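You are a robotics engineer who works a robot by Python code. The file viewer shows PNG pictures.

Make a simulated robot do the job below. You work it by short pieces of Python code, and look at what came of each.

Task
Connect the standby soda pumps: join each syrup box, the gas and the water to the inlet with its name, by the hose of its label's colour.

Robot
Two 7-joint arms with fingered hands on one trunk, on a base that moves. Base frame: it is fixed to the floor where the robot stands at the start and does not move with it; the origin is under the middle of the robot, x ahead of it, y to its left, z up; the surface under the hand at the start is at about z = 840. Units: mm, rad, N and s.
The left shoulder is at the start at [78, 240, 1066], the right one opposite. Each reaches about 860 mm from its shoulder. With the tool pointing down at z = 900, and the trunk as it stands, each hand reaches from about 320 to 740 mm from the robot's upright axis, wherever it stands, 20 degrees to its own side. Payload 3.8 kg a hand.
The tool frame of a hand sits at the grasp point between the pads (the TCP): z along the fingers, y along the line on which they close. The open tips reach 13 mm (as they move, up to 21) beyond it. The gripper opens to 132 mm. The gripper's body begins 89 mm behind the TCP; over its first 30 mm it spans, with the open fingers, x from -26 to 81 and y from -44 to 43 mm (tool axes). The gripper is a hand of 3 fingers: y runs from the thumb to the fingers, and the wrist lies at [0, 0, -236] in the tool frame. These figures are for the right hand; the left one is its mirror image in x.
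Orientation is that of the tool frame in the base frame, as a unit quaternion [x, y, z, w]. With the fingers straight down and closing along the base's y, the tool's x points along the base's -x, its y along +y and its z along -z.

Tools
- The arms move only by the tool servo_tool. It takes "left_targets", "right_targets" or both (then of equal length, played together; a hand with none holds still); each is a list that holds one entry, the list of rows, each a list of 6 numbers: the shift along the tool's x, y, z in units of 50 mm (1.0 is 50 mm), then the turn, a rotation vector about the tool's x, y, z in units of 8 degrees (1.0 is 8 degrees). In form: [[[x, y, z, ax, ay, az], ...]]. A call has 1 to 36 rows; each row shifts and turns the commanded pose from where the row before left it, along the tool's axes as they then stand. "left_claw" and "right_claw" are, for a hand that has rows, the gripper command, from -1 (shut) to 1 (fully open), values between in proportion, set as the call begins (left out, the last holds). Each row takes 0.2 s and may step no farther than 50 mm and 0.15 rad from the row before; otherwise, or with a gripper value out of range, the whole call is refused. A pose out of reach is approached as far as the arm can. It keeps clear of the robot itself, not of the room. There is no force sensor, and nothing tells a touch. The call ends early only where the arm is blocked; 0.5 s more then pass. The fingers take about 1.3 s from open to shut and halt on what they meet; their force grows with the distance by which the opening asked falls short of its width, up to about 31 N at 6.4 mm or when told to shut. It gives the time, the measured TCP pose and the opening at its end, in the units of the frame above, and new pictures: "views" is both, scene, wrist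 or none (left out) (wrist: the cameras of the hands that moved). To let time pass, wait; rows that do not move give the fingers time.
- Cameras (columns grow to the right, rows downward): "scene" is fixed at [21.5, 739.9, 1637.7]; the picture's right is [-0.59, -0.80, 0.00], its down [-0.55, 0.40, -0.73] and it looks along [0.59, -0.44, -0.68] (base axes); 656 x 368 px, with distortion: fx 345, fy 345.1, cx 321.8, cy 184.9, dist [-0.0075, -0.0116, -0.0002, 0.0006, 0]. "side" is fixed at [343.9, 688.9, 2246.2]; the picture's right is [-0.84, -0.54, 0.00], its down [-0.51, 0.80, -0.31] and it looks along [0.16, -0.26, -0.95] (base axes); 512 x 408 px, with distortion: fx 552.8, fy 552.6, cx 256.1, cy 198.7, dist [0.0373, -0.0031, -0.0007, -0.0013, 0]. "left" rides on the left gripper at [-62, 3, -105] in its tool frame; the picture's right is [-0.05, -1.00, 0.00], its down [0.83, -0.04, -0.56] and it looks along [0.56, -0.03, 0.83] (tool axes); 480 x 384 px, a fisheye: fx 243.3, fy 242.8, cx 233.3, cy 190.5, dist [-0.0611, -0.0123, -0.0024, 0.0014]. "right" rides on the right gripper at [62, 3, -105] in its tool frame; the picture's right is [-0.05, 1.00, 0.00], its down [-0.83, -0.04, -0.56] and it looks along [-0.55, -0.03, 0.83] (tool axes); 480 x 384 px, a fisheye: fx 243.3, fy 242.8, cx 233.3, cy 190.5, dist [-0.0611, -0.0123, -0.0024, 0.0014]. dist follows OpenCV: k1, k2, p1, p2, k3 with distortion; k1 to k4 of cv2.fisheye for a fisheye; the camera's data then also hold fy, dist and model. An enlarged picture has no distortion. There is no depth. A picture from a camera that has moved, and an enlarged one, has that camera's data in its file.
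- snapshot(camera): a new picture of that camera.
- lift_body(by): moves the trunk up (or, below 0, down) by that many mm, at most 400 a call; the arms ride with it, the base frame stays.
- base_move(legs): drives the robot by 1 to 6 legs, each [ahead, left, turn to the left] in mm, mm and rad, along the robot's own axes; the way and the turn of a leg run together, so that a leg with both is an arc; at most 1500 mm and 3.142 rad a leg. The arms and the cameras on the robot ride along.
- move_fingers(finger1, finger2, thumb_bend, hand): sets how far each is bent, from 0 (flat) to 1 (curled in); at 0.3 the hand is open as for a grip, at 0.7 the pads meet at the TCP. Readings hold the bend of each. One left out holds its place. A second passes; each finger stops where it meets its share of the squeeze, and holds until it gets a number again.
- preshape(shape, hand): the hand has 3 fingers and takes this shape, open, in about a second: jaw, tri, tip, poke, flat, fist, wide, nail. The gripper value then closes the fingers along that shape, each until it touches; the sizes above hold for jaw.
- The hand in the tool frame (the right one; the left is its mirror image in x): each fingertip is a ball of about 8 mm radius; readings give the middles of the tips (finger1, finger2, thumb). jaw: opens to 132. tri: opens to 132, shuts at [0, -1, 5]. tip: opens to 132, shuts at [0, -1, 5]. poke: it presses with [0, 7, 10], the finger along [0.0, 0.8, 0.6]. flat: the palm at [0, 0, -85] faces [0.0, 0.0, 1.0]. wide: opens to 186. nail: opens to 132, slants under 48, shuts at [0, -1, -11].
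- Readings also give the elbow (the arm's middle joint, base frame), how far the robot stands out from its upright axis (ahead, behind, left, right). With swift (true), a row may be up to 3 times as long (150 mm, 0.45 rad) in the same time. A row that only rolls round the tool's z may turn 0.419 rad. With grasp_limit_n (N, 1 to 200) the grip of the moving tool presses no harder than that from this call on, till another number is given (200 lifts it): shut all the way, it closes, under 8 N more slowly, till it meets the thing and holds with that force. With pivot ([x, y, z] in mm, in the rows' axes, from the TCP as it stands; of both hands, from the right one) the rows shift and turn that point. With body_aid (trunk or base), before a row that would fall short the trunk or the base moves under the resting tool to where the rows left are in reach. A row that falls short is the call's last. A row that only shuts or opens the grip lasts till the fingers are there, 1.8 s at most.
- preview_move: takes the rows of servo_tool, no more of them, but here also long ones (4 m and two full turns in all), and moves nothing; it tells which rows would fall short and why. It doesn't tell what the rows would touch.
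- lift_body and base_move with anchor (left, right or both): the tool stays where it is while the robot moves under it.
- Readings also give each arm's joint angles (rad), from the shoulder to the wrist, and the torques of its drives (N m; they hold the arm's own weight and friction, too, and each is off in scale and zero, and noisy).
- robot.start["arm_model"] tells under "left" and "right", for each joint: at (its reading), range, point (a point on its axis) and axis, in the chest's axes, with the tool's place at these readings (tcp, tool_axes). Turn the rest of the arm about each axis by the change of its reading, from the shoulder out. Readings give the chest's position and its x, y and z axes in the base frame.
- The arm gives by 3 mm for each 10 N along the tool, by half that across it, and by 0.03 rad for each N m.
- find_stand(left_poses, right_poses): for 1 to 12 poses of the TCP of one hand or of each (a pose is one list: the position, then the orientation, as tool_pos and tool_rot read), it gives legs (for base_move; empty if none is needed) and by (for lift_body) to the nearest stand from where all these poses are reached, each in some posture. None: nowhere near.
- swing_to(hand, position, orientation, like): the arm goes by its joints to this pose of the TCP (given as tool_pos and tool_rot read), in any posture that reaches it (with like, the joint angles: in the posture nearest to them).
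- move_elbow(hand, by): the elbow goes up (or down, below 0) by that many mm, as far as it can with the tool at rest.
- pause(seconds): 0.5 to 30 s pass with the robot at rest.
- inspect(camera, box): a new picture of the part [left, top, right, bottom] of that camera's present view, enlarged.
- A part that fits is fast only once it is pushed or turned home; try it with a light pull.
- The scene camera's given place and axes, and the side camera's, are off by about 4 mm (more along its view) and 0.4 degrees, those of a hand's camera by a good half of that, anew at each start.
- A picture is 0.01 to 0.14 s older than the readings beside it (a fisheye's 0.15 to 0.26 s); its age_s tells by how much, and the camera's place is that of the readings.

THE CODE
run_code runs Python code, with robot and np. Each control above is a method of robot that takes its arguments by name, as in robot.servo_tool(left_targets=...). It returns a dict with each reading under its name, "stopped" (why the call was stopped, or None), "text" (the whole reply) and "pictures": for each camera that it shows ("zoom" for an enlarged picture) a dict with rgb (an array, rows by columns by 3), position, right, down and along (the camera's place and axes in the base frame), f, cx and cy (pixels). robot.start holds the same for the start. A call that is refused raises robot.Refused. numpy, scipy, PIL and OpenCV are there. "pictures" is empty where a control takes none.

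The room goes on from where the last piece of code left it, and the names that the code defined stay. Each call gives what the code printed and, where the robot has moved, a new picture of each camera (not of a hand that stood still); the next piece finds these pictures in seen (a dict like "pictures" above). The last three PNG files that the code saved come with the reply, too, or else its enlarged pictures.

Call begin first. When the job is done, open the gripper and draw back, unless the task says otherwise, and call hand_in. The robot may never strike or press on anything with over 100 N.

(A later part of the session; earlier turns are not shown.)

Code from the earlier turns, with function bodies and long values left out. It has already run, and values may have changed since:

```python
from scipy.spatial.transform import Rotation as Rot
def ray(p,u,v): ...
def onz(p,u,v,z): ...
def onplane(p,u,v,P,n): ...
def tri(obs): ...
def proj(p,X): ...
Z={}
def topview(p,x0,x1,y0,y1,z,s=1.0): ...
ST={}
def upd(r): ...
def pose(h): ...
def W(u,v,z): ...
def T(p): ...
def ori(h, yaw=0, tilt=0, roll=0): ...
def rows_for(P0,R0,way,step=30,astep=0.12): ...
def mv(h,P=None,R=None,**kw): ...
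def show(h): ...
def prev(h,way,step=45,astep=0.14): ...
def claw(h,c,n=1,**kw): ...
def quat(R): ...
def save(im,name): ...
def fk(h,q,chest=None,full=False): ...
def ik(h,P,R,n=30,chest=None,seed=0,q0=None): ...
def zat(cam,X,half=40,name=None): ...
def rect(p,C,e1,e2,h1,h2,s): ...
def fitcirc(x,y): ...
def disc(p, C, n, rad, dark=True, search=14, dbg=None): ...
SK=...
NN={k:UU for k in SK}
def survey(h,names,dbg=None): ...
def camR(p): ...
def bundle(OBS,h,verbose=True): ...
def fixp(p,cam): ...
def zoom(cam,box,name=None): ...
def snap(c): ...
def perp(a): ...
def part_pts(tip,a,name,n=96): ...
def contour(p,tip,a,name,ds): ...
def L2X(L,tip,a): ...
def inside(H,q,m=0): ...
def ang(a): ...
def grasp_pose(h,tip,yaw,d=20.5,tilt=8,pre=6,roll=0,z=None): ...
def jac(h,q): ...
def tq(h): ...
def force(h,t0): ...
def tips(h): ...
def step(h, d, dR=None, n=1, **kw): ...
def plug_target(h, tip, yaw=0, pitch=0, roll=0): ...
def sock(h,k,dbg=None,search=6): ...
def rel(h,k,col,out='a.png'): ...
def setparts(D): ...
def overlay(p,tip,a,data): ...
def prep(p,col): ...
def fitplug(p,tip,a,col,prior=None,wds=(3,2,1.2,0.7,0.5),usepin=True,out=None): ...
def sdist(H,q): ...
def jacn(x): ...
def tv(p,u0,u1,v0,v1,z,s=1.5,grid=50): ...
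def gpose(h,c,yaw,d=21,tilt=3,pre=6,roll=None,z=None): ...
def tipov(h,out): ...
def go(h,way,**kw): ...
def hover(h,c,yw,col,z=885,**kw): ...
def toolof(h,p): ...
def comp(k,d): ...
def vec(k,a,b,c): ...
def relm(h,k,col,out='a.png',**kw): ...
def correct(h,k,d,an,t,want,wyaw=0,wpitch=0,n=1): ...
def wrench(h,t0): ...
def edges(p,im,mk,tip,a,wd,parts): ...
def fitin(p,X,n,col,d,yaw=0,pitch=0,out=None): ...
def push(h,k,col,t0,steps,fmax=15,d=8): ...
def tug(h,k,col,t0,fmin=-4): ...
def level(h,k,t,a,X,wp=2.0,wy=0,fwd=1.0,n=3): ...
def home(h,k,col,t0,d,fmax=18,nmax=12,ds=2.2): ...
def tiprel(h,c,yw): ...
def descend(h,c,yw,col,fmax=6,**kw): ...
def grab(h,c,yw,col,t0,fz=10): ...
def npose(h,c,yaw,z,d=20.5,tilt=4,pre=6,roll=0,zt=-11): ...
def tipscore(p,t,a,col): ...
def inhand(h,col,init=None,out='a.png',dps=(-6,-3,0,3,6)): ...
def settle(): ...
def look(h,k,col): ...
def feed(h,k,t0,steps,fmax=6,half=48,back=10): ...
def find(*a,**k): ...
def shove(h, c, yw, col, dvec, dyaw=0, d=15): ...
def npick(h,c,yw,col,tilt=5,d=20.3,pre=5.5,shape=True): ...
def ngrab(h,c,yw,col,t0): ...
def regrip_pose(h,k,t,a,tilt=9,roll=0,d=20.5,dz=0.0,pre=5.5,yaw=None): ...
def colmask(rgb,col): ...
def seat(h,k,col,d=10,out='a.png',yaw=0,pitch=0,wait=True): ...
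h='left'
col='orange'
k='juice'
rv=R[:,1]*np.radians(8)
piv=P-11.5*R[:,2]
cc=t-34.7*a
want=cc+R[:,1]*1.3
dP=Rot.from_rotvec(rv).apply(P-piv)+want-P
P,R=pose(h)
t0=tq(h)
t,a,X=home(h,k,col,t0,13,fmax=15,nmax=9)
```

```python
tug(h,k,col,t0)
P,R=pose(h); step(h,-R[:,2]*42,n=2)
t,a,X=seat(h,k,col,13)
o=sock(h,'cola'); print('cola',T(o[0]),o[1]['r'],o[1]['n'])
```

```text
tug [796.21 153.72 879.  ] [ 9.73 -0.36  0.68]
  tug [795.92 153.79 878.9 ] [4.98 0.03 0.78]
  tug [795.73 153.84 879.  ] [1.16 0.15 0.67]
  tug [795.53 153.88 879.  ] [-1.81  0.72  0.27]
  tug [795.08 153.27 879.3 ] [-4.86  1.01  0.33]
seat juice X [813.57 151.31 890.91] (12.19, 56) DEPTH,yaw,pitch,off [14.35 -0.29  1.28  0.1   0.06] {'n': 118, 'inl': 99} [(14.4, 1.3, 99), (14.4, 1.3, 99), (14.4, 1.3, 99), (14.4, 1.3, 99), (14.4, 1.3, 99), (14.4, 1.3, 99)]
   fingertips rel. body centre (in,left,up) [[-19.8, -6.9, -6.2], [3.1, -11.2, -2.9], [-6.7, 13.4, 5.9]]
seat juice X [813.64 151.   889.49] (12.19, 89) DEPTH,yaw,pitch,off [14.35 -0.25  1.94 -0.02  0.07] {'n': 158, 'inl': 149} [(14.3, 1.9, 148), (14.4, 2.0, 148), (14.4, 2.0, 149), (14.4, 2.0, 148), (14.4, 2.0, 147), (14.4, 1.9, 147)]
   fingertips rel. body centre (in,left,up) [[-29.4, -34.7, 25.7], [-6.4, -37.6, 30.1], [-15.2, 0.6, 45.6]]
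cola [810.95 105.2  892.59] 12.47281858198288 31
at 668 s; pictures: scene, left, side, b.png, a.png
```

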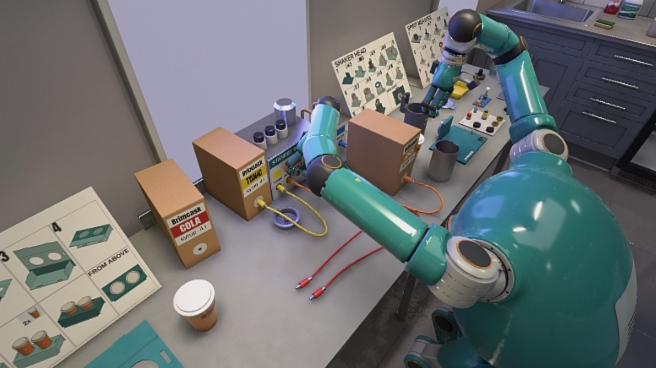

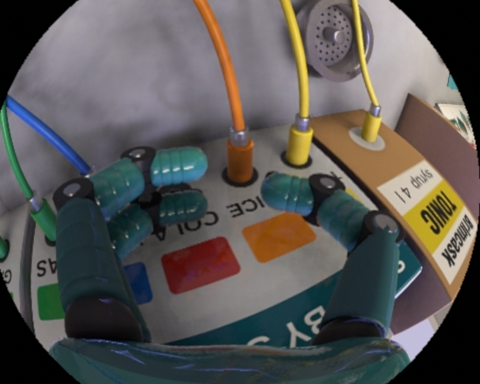

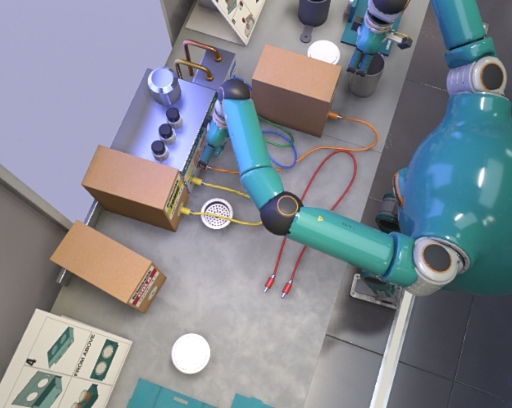

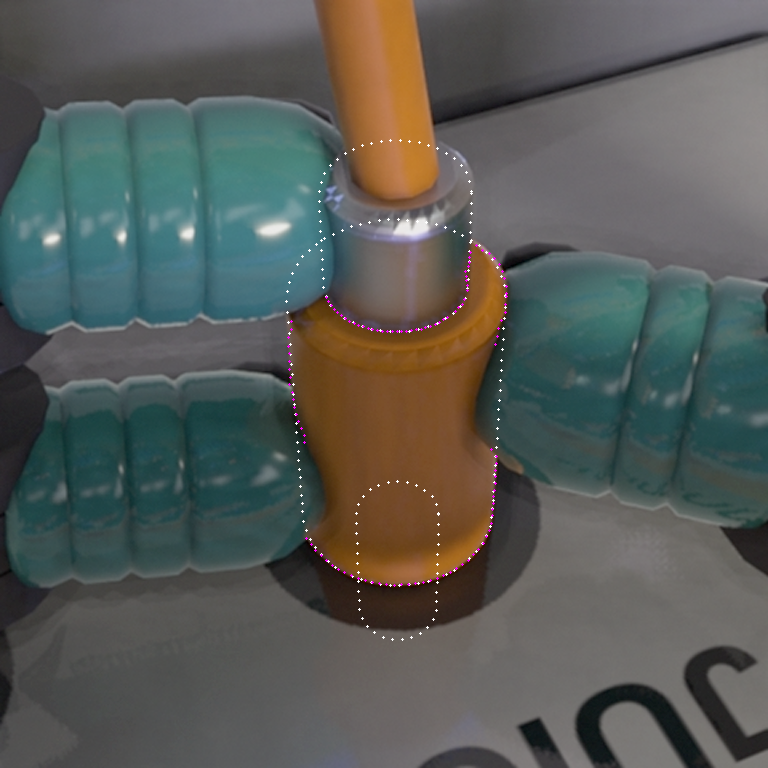

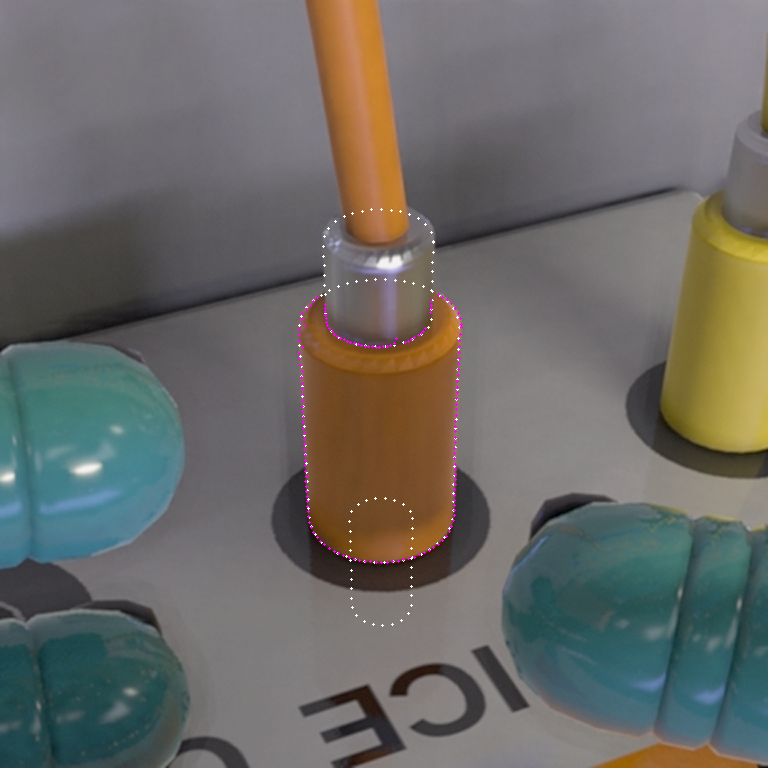

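```python
go(h,[(W(730,150,950),ori(h,0,8,10)),(W(620,250,960),ori(h,30,4,0))],step=25,astep=0.12)
r=upd(robot.base_move(legs=[[0,90,0]])); print(r['stopped'])
upd(robot.preshape(shape='jaw',hand=h)); claw(h,-0.62,5)
col='red'
c,yw=hover(h,W(489,374,851.5),82,col,z=900)
p=snap(h); save(tv(p,400,620,250,520,848,3),'b.png')
```

```text
left uvz [618.24 247.42 960.1 ] zaxis [ 0.07  0.04 -1.  ] w 23.8 q [ 2.1   1.34 -1.27  1.97  1.8  -1.65  0.09] elb [ 450.87  494.01 1164.5 ]
None
left uvz [487.79 364.5  898.8 ] zaxis [ 0.07  0.03 -1.  ] w 23.4 q [ 1.99  1.61 -1.28  2.51  1.76 -1.49  1.12] elb [ 381.79  640.33 1155.2 ]
found red centre [488.86 378.11 851.5 ] fit z 850.5 yaw,pitch [81.1   0.54] {'n': 195, 'inl': 182, 'med': 0.02}
at 678 s; pictures: scene, right, left, side, a.png, b.png
```

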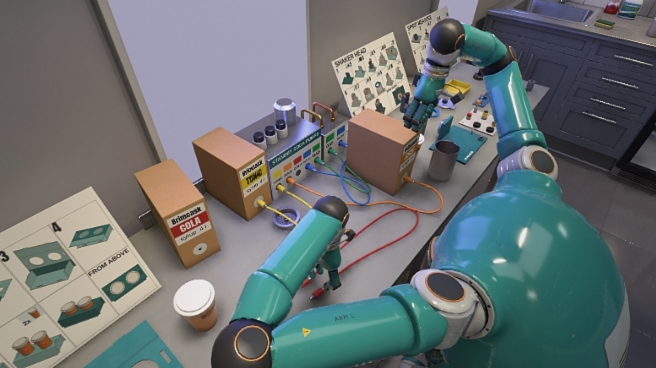

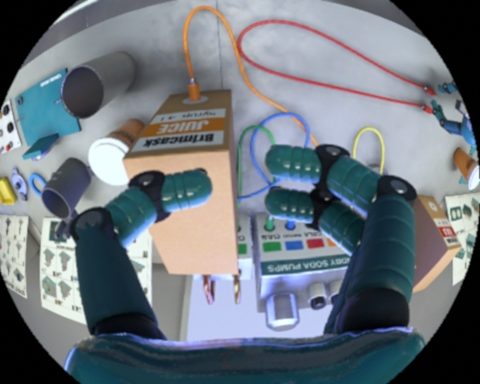

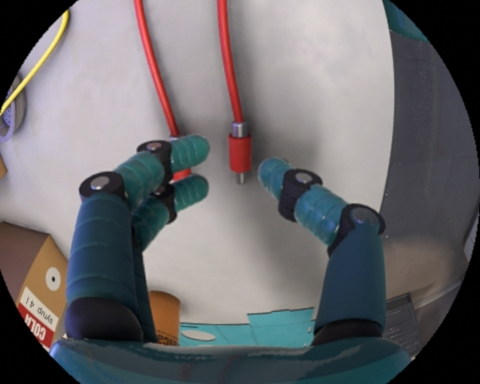

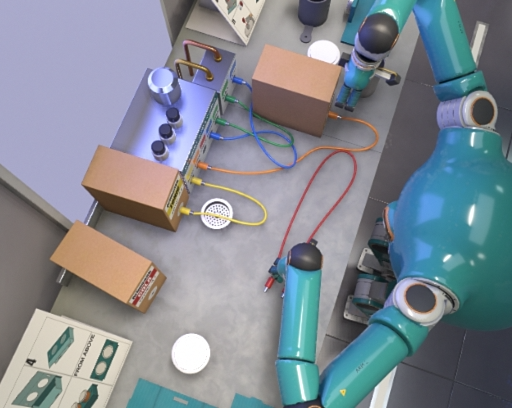

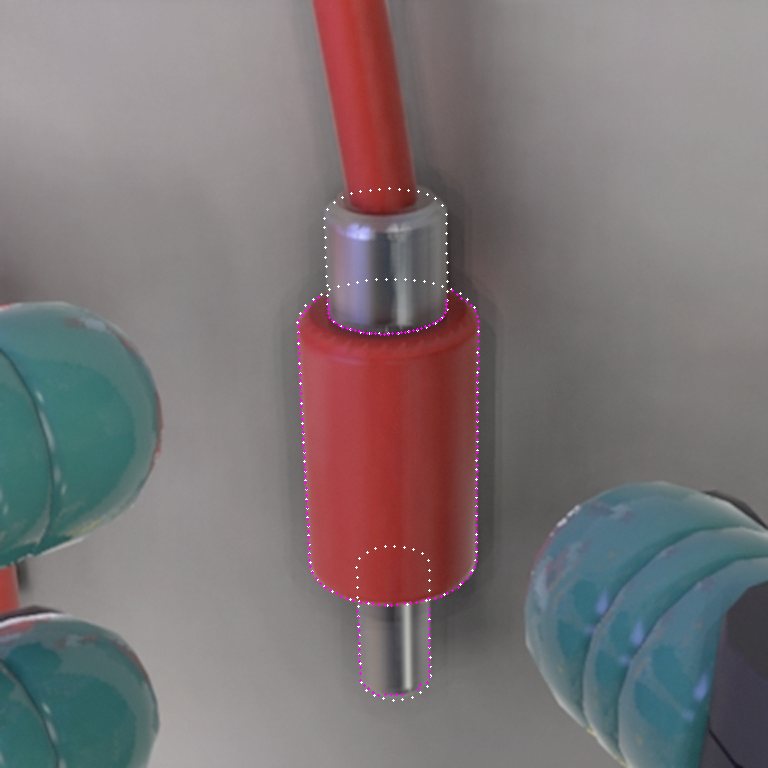

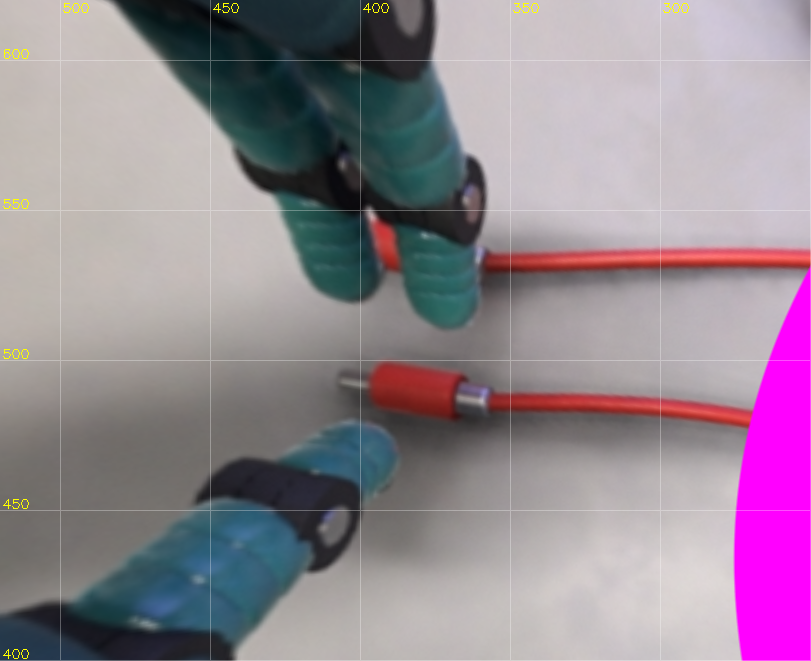

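```python
c2,yw2=c.copy(),yw
c1,yw1=hover(h,W(534,385,851.5),82,col,z=895)
```

```text
left uvz [534.05 376.58 896.5 ] zaxis [ 0.06  0.04 -1.  ] w 23.5 q [ 1.95  1.57 -1.31  2.35  1.72 -1.49  0.98] elb [ 389.2  637.3 1155.7]
found red centre [536.36 378.23 851.5 ] fit z 850.1 yaw,pitch [79.9   0.44] {'n': 185, 'inl': 168, 'med': 0.027}
at 680 s; pictures: scene, left, side, a.png
```

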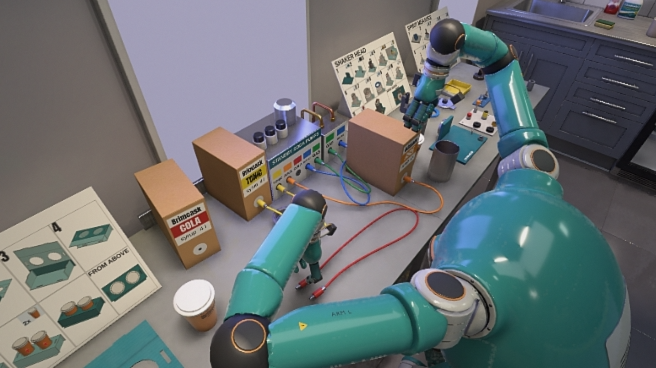

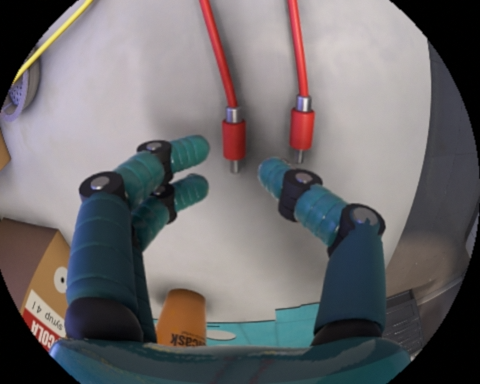

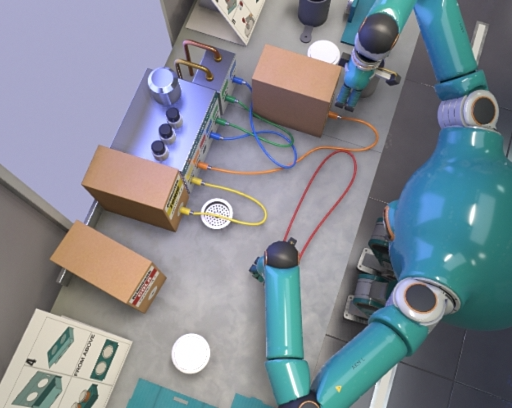

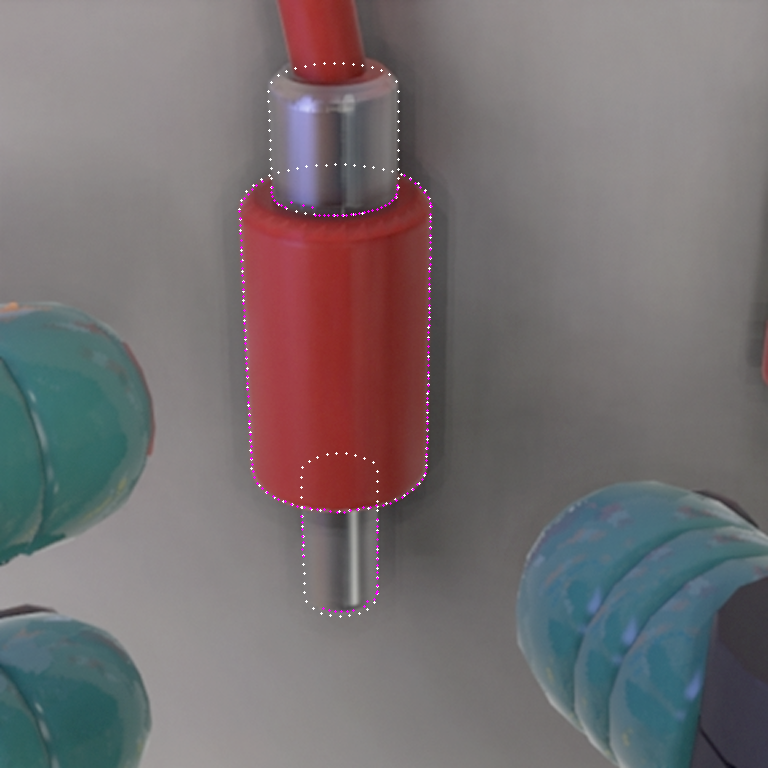

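```python
c,yw=hover(h,c2,yw2,col,z=885)
shove(h,c,yw,col,W(8,82,0),dyaw=-6,d=14)
c,yw=find(h,c+W(8,80,0),yw-6,col,half=60)
```

```text
left uvz [486.37 371.29 884.5 ] zaxis [ 0.06  0.04 -1.  ] w 23.5 q [ 1.48  1.53 -0.74  2.51  1.7  -1.65  1.11] elb [ 386.03  643.15 1098.  ]
found red centre [490.01 377.25 851.5 ] fit z 850.1 yaw,pitch [81.22  0.55] {'n': 192, 'inl': 181, 'med': 0.029}
down [488.81 376.58 854.7 ] [ 0.61 -0.52 -3.81]
w 10.7
found red centre [500.54 456.1  851.5 ] fit z 849.0 yaw,pitch [79.55  0.18] {'n': 195, 'inl': 185, 'med': 0.037}
at 692 s; pictures: scene, left, side, a.png
```

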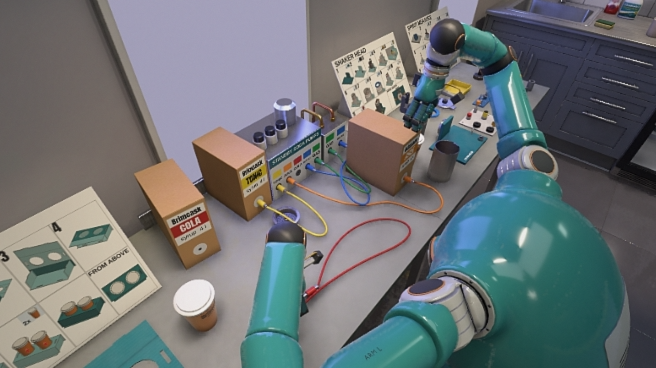

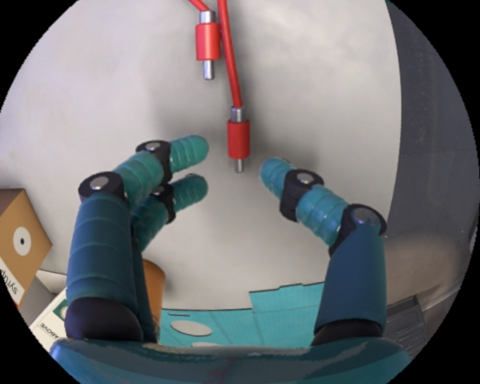

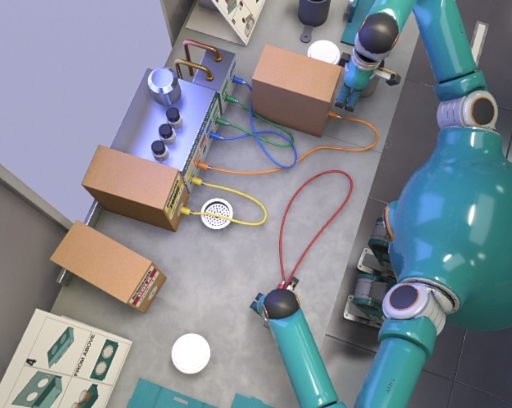

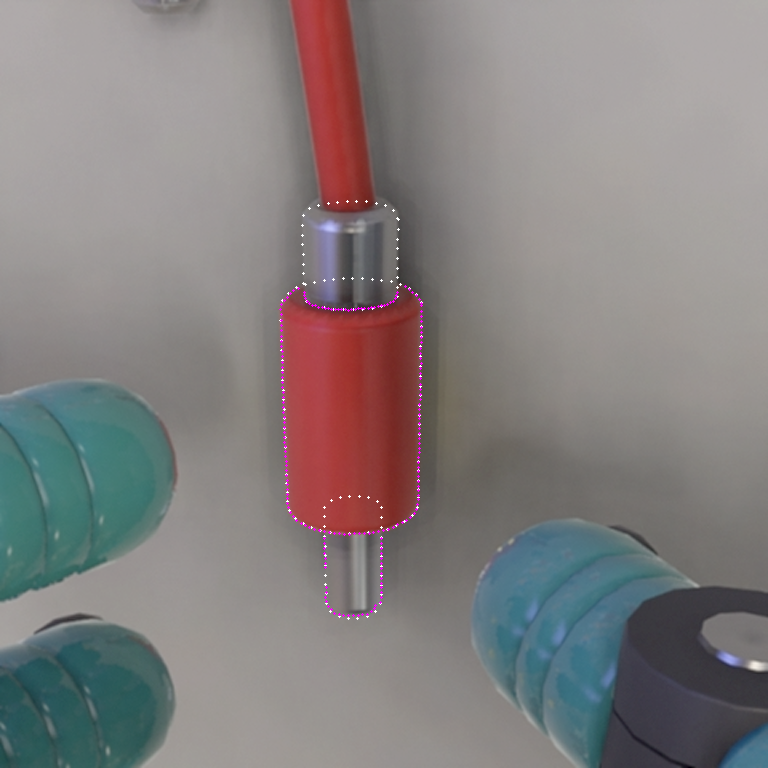

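```python
p=snap(h); print('red1 tip',T(onz(p,209,79,850)),'body',T(onz(p,207,42,850)))
shove(h,c,yw,col,W(-42,22,0),dyaw=10,d=14)
c2,yw2=find(h,c+W(-42,22,0),yw+10,col,half=60)
p=snap(h); save(tv(p,400,620,250,520,848,3),'b.png')
```

```text
red1 tip [511.28 411.48 850.  ] body [506.89 385.8  850.  ]
down [499.67 454.93 854.9 ] [ 0.95 -0.52 -4.48]
w 12.5
found red centre [459.1  471.55 851.5 ] fit z 848.9 yaw,pitch [93.41  0.99] {'n': 195, 'inl': 186, 'med': 0.035}
at 703 s; pictures: scene, left, side, a.png, b.png
```

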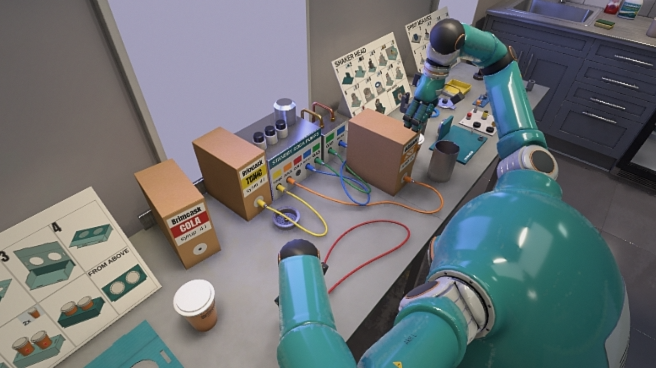

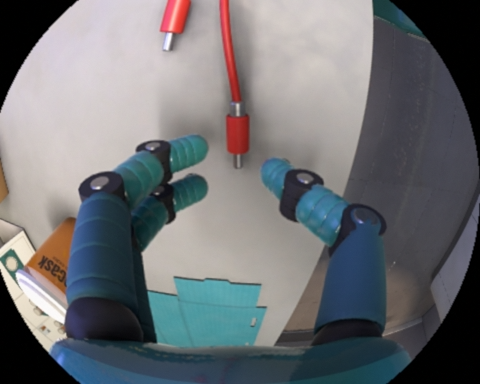

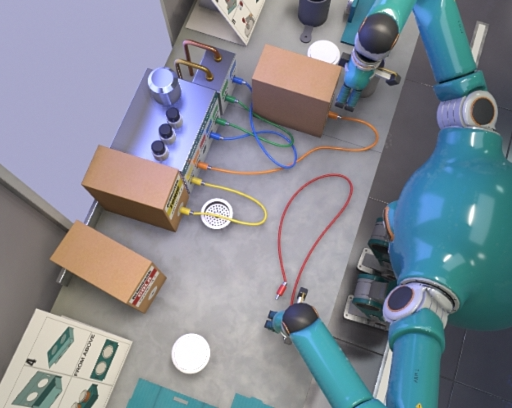

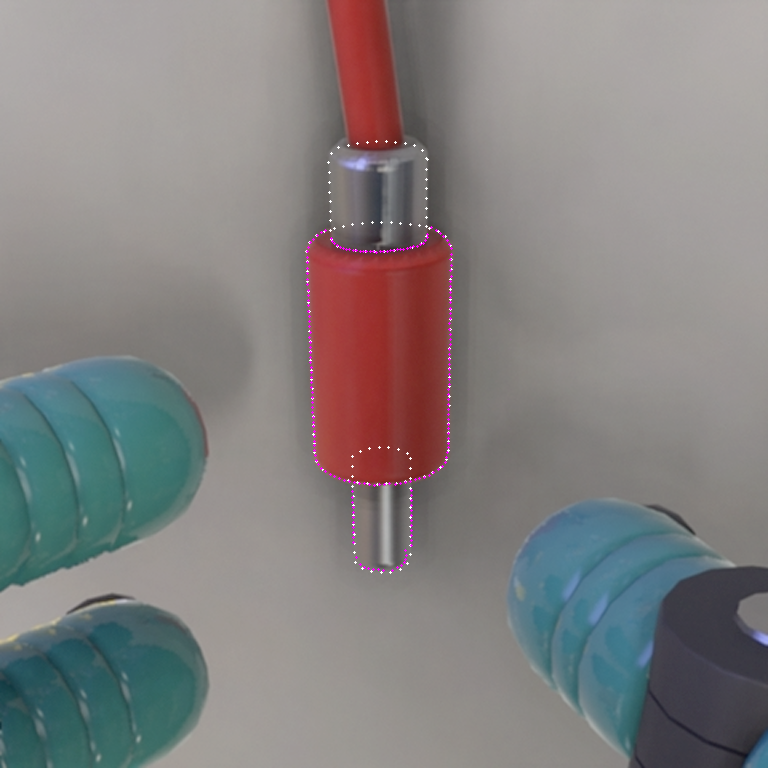

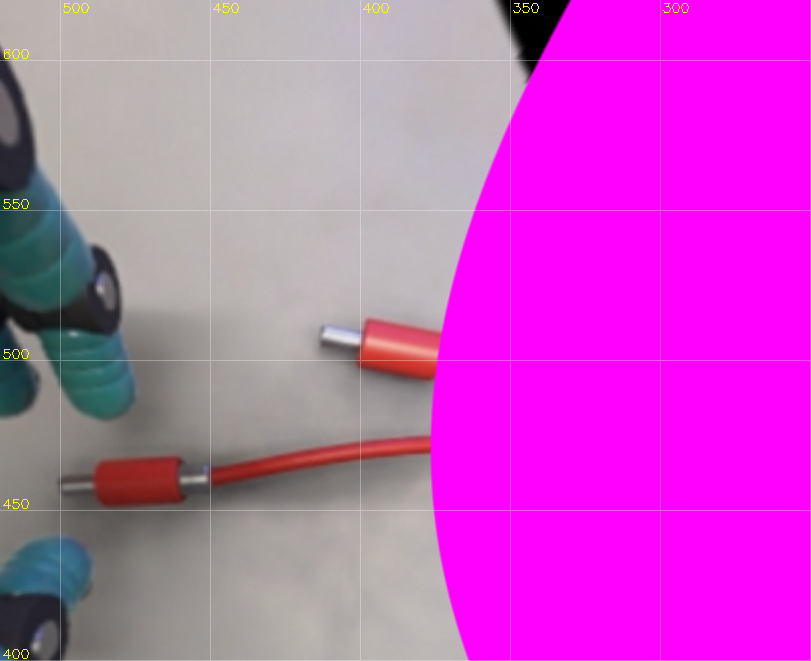

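```python
c,yw=hover(h,W(504,385,851.5),79,col,z=885)
shove(h,c,yw,col,W(80,-55,0),dyaw=-20,d=14)
c1,yw1=find(h,c+W(80,-55,0),yw-20,col,half=60)
```

```text
left uvz [502.92 375.91 886.2 ] zaxis [ 0.06  0.03 -1.  ] w 25.0 q [ 1.29  1.41 -0.52  2.44  1.66 -1.8   1.04] elb [ 393.55  644.2  1052.4 ]
found red centre [501.61 386.01 851.5 ] fit z 849.3 yaw,pitch [79.31  0.22] {'n': 198, 'inl': 183, 'med': 0.024}
down [500.48 386.32 856.3 ] [ 0.84 -0.69 -4.49]
w 12.3
found red centre [571.51 321.79 851.5 ] fit z 848.9 yaw,pitch [57.36  0.68] {'n': 190, 'inl': 163, 'med': 0.03}
at 716 s; pictures: scene, left, side, a.png
```

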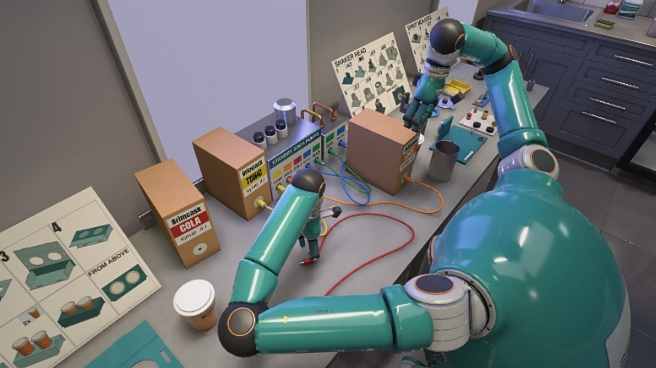

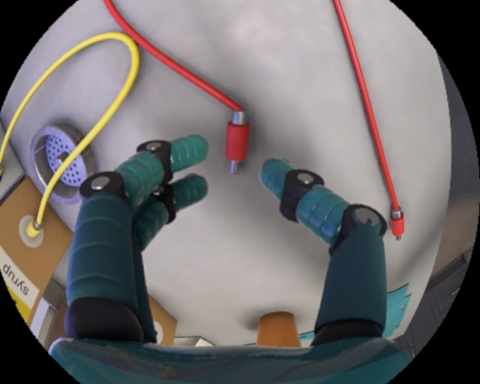

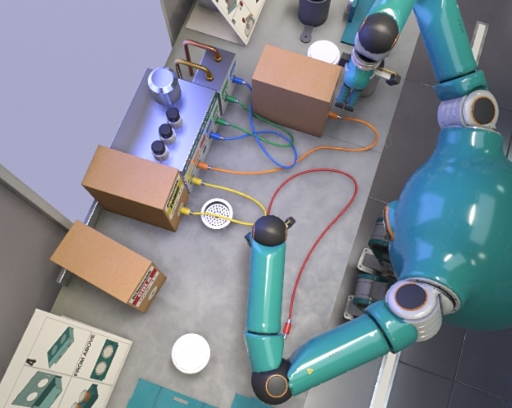

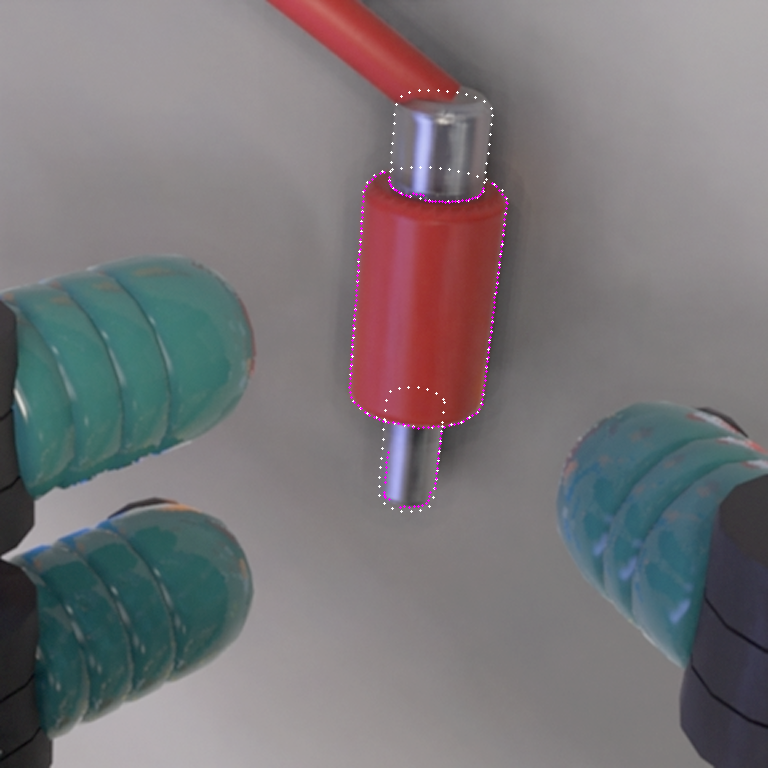

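```python
P,R=npose(h,c2,yw2,920,tilt=5); mv(h,P,R,step=25,astep=0.12)
c,yw=find(h,c2,yw2,col,half=55,z=849.5)
c,yw,t0=npick(h,c,yw,col,tilt=5,d=20.0)
```

```text
left uvz [460.71 464.88 908.8 ] zaxis [ 0.01  0.09 -1.  ] w 25.4 q [ 1.27  2.   -0.64  2.48  1.87 -1.46  0.92] elb [ 265.68  670.   1186.2 ]
found red centre [459.11 470.37 849.5 ] fit z 848.0 yaw,pitch [93.01  0.82] {'n': 198, 'inl': 178, 'med': 0.036}
found red centre [458.27 471.36 849.5 ] fit z 849.7 yaw,pitch [92.94  0.27] {'n': 193, 'inl': 179, 'med': 0.013}
found red centre [459.55 471.25 849.5 ] fit z 849.8 yaw,pitch [92.99  0.37] {'n': 185, 'inl': 173, 'med': 0.029}
tips rel. body centre (along,left,up) [[-21.9, -19.9, 8.6], [2.2, -23.1, 10.6], [-5.3, 20.6, 11.2]]
down [461.09 465.61 837.6 ] [847.86 849.81 849.75] [-1.18 -0.34 -6.72]
found red centre [459.71 470.72 849.5 ] fit z 849.1 yaw,pitch [92.96  0.34] {'n': 185, 'inl': 176, 'med': 0.039}
tips rel. body centre (along,left,up) [[-20.3, -20.4, -2.3], [3.6, -23.2, -0.4], [-4.3, 20.4, -0.6]]
at 731 s; pictures: scene, left, side, a.png, c.png
```

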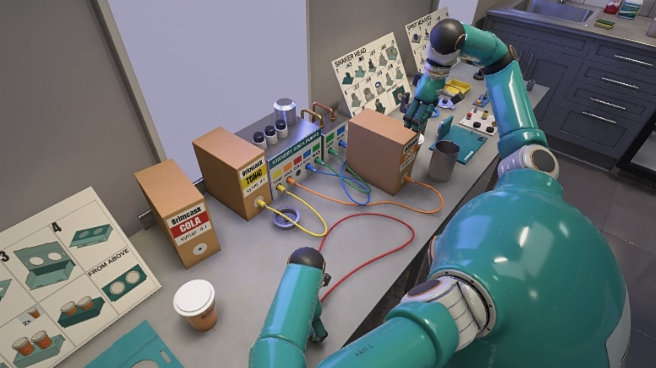

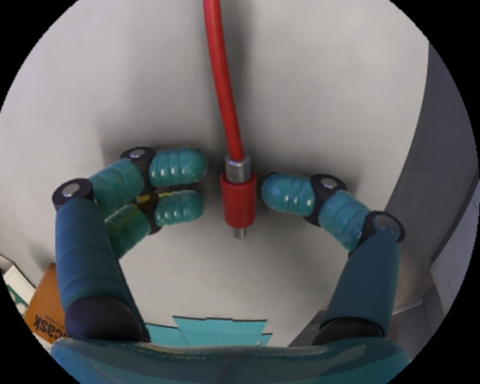

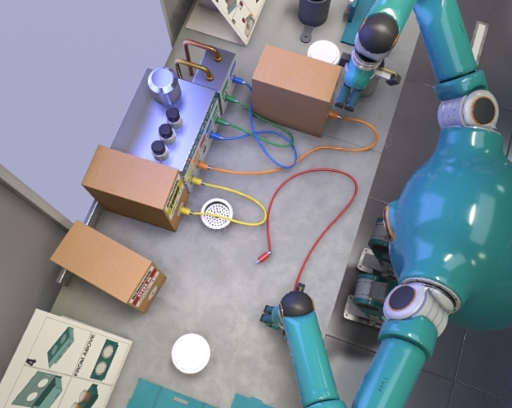

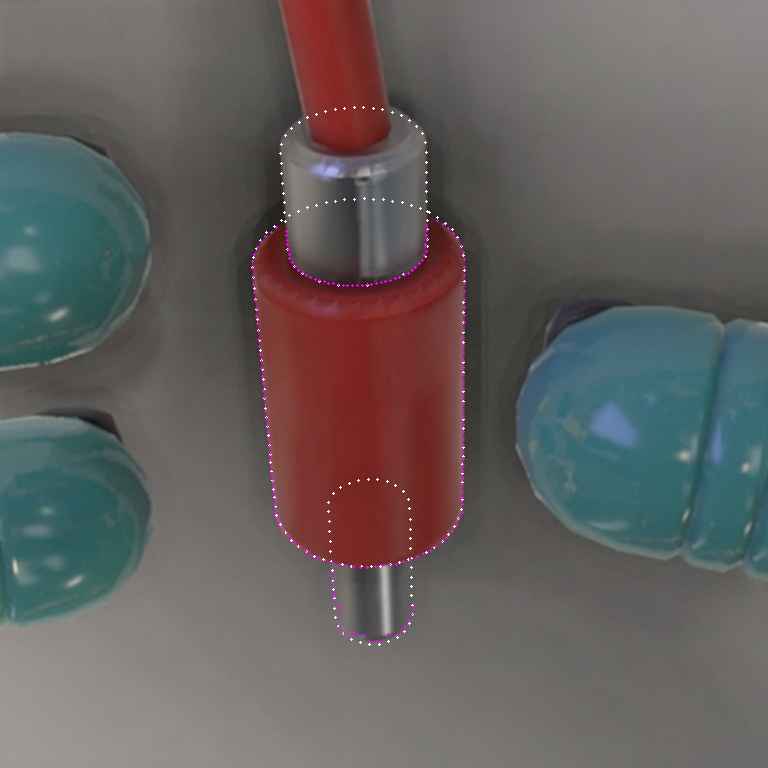

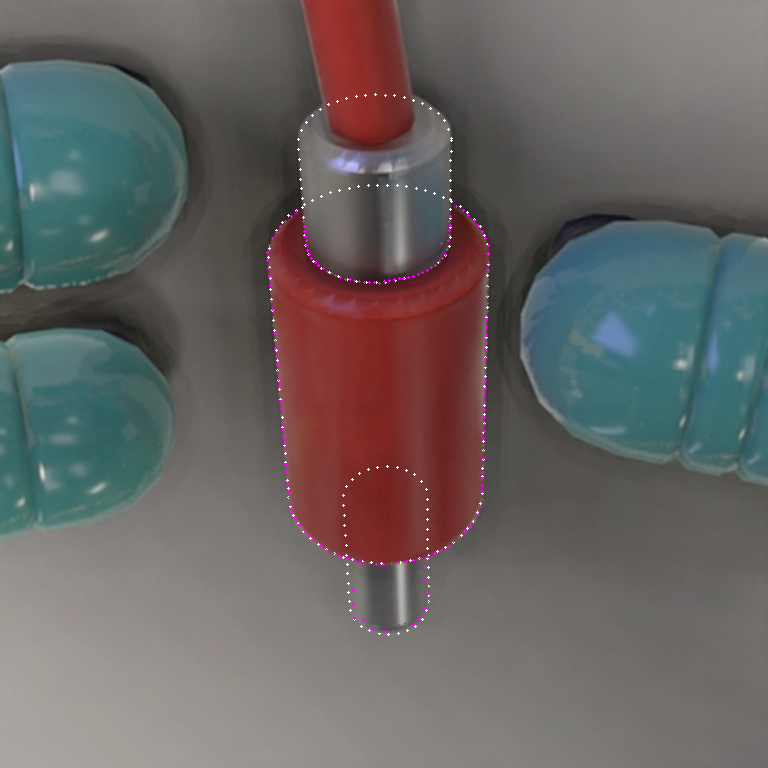

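```python
ngrab(h,c,yw,col,t0)
```

```text
13.7 [[-11.8, 13.7, -13.2], [11.3, 12.2, -12.1], [0.0, -16.4, -13.0]] [-1.22  0.42 -4.11]
tip tool [ 29.93  -3.3  -11.84] yaw,pitch tool [-6.39  1.09] | world [457.36 492.64 871.32] [94.09  4.17] {'n': 164, 'inl': 137, 'med': 0.043} w 11.5 [(128, 4.4), (129, 4.3), (129, 4.2), (129, 4.3), (79, -2.5)]
[[-12.8, 12.5, -10.7], [12.1, 12.5, -10.7], [0.4, -15.0, -13.0]]
at 733 s; pictures: scene, left, side, a.png
```

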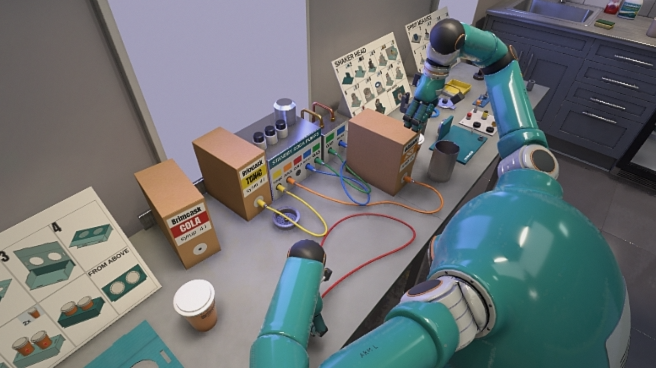

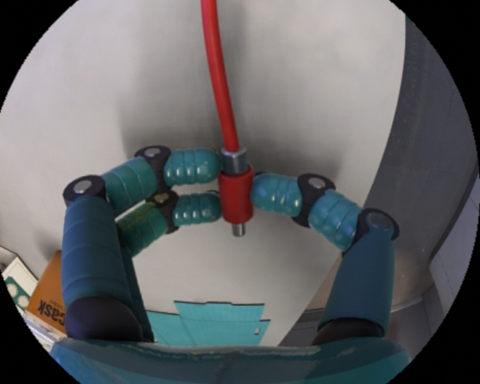

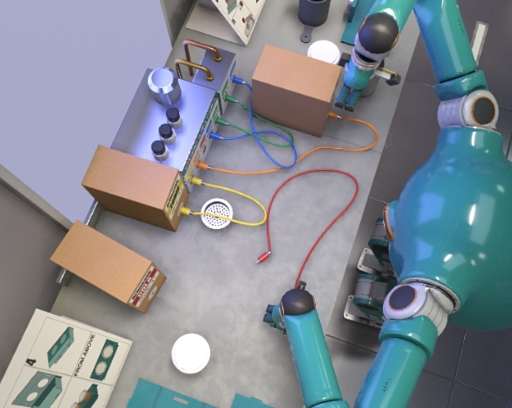

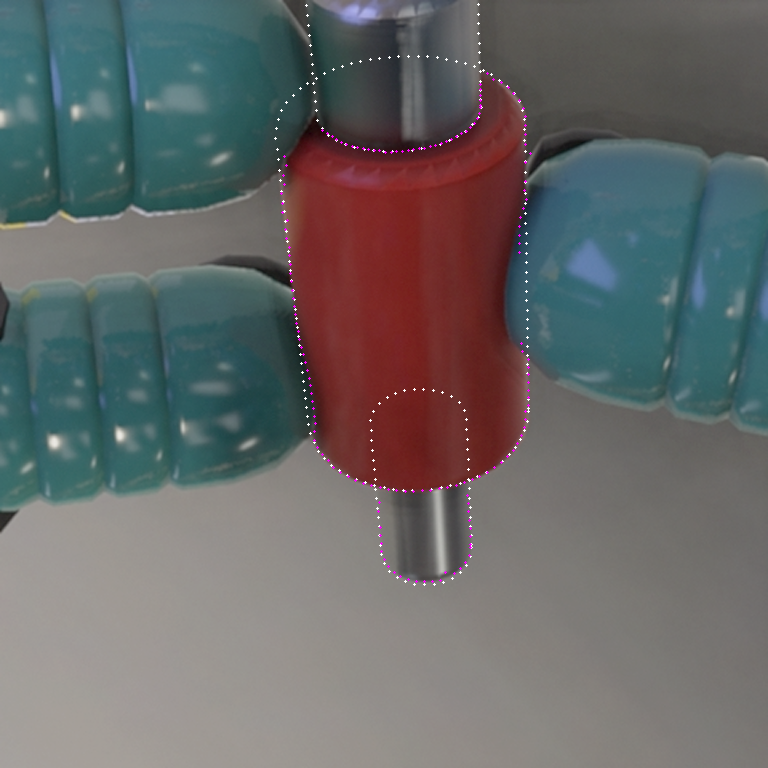

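```python
k='Bcola'; ky=float(ang(NN[k])[0])
P1,R1=plug_target(h,SK[k]+vec(k,-32,0,12),ky,4.5,0)
go(h,[(W(480,475,890),ori(h,78,5,0)),(W(550,470,900),ori(h,50,5,0)),(W(630,465,905),ori(h,15,5,0)),(W(700,495,900),ori(h,-8,5,0)),(P1,R1)],step=15,astep=0.08)
d,an,t,X,f=look(h,k,col)
```

```text
left uvz [735.2  512.19 884.7 ] zaxis [ 0.1  -0.01 -0.99] w 11.1 q [ 1.46  1.28 -0.67  1.42  1.42 -1.72 -1.41] elb [ 435.7   611.87 1052.5 ]
tip tool [ 30.41  -3.81 -10.71] yaw,pitch tool [-6.37  1.96] | world [763.14 507.59 900.29] [-9.25  3.98] {'n': 158, 'inl': 131, 'med': 0.06} w 11.0 [(123, 4.2), (124, 4.1), (125, 4.0), (126, 4.0), (117, 2.6)]
  socket Bcola [796.15 502.56 891.34] r 19.26 n 111 | tip-socket [-33.39  -0.32   8.96] yaw,pitch [-0.05  3.98]
at 740 s; pictures: scene, left, side, b.png, a.png
```

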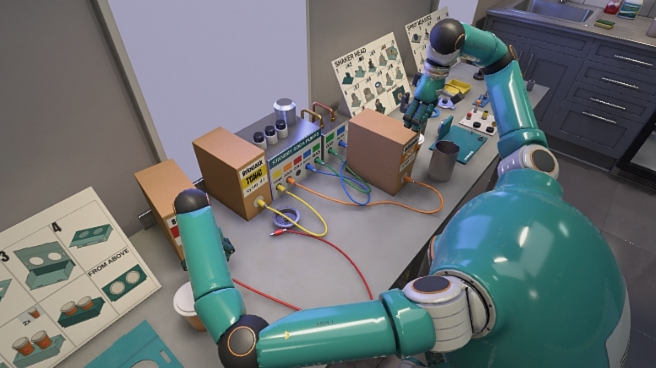

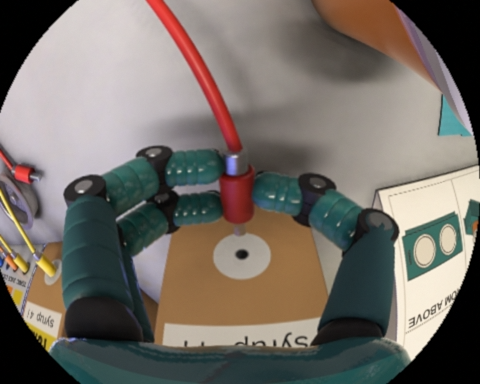

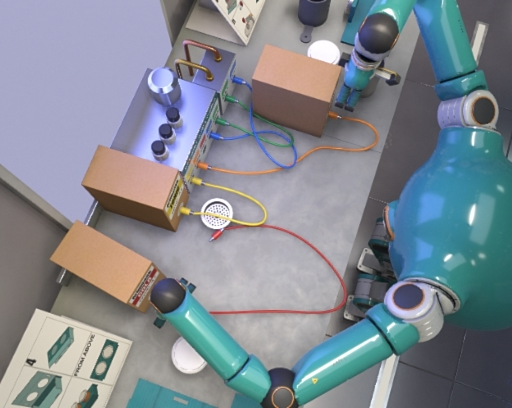

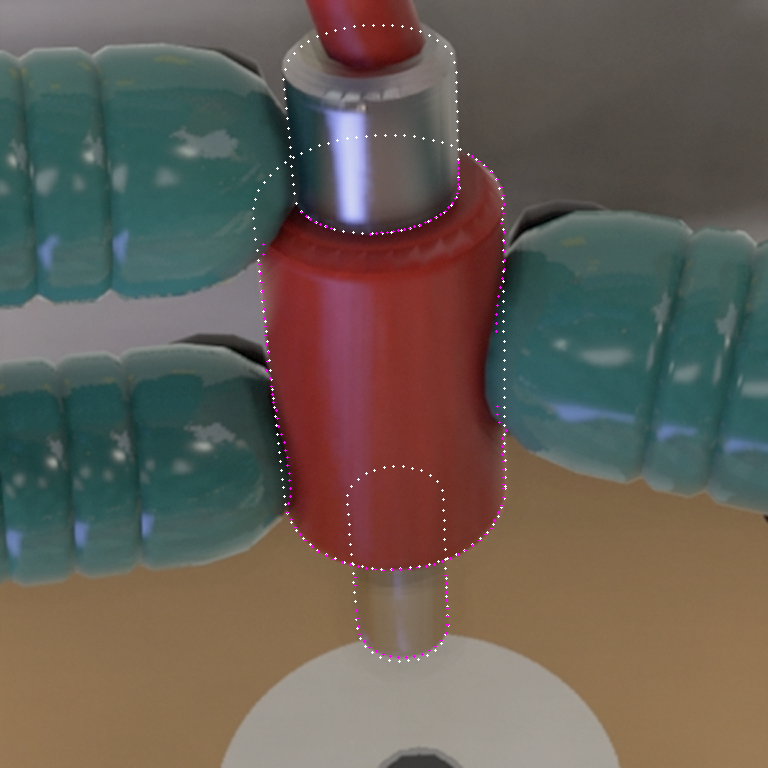

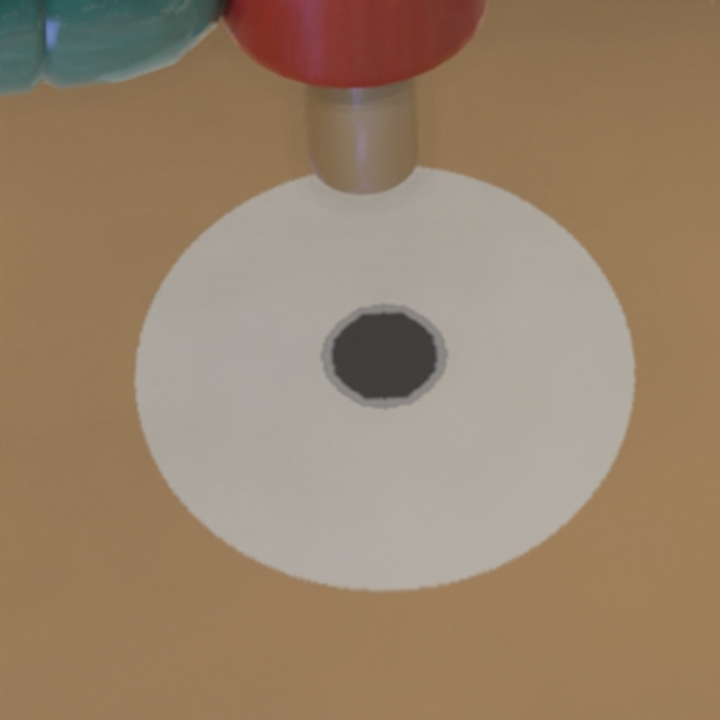

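```python
SK[k]=X.copy()
correct(h,k,d,an,t,(-9,0,0.0),wyaw=0,wpitch=5,n=4)
d,an,t,X,f=look(h,k,col); SK[k]=X.copy()
correct(h,k,d,an,t,(-3,0,0.0),wyaw=0,wpitch=5,n=2)
d,an,t,X,f=look(h,k,col); t0=tq(h)
```

```text
tip tool [30.19 -3.52 -9.96] yaw,pitch tool [-6.24  3.95] | world [786.68 501.42 890.97] [-9.37  2.52] {'n': 153, 'inl': 127, 'med': 0.044} w 10.5 [(126, 2.8), (124, 2.8), (126, 2.6), (126, 2.5), (128, 2.5)]
  socket Bcola [795.25 501.33 891.34] r 19.42 n 104 | tip-socket [-8.47 -1.28 -0.37] yaw,pitch [-0.17  2.52]
tip tool [30.27 -3.52 -9.72] yaw,pitch tool [-6.21  4.21] | world [791.5  501.61 890.62] [-9.23  5.1 ] {'n': 159, 'inl': 134, 'med': 0.047} w 10.5 [(139, 5.2), (139, 5.2), (141, 5.1), (141, 5.1), (133, 4.5)]
  socket Bcola [794.53 501.06 890.83] r 19.42 n 91 | tip-socket [-3.08  0.06 -0.21] yaw,pitch [-0.03  5.1 ]
at 743 s; pictures: scene, left, side, b.png, a.png
```

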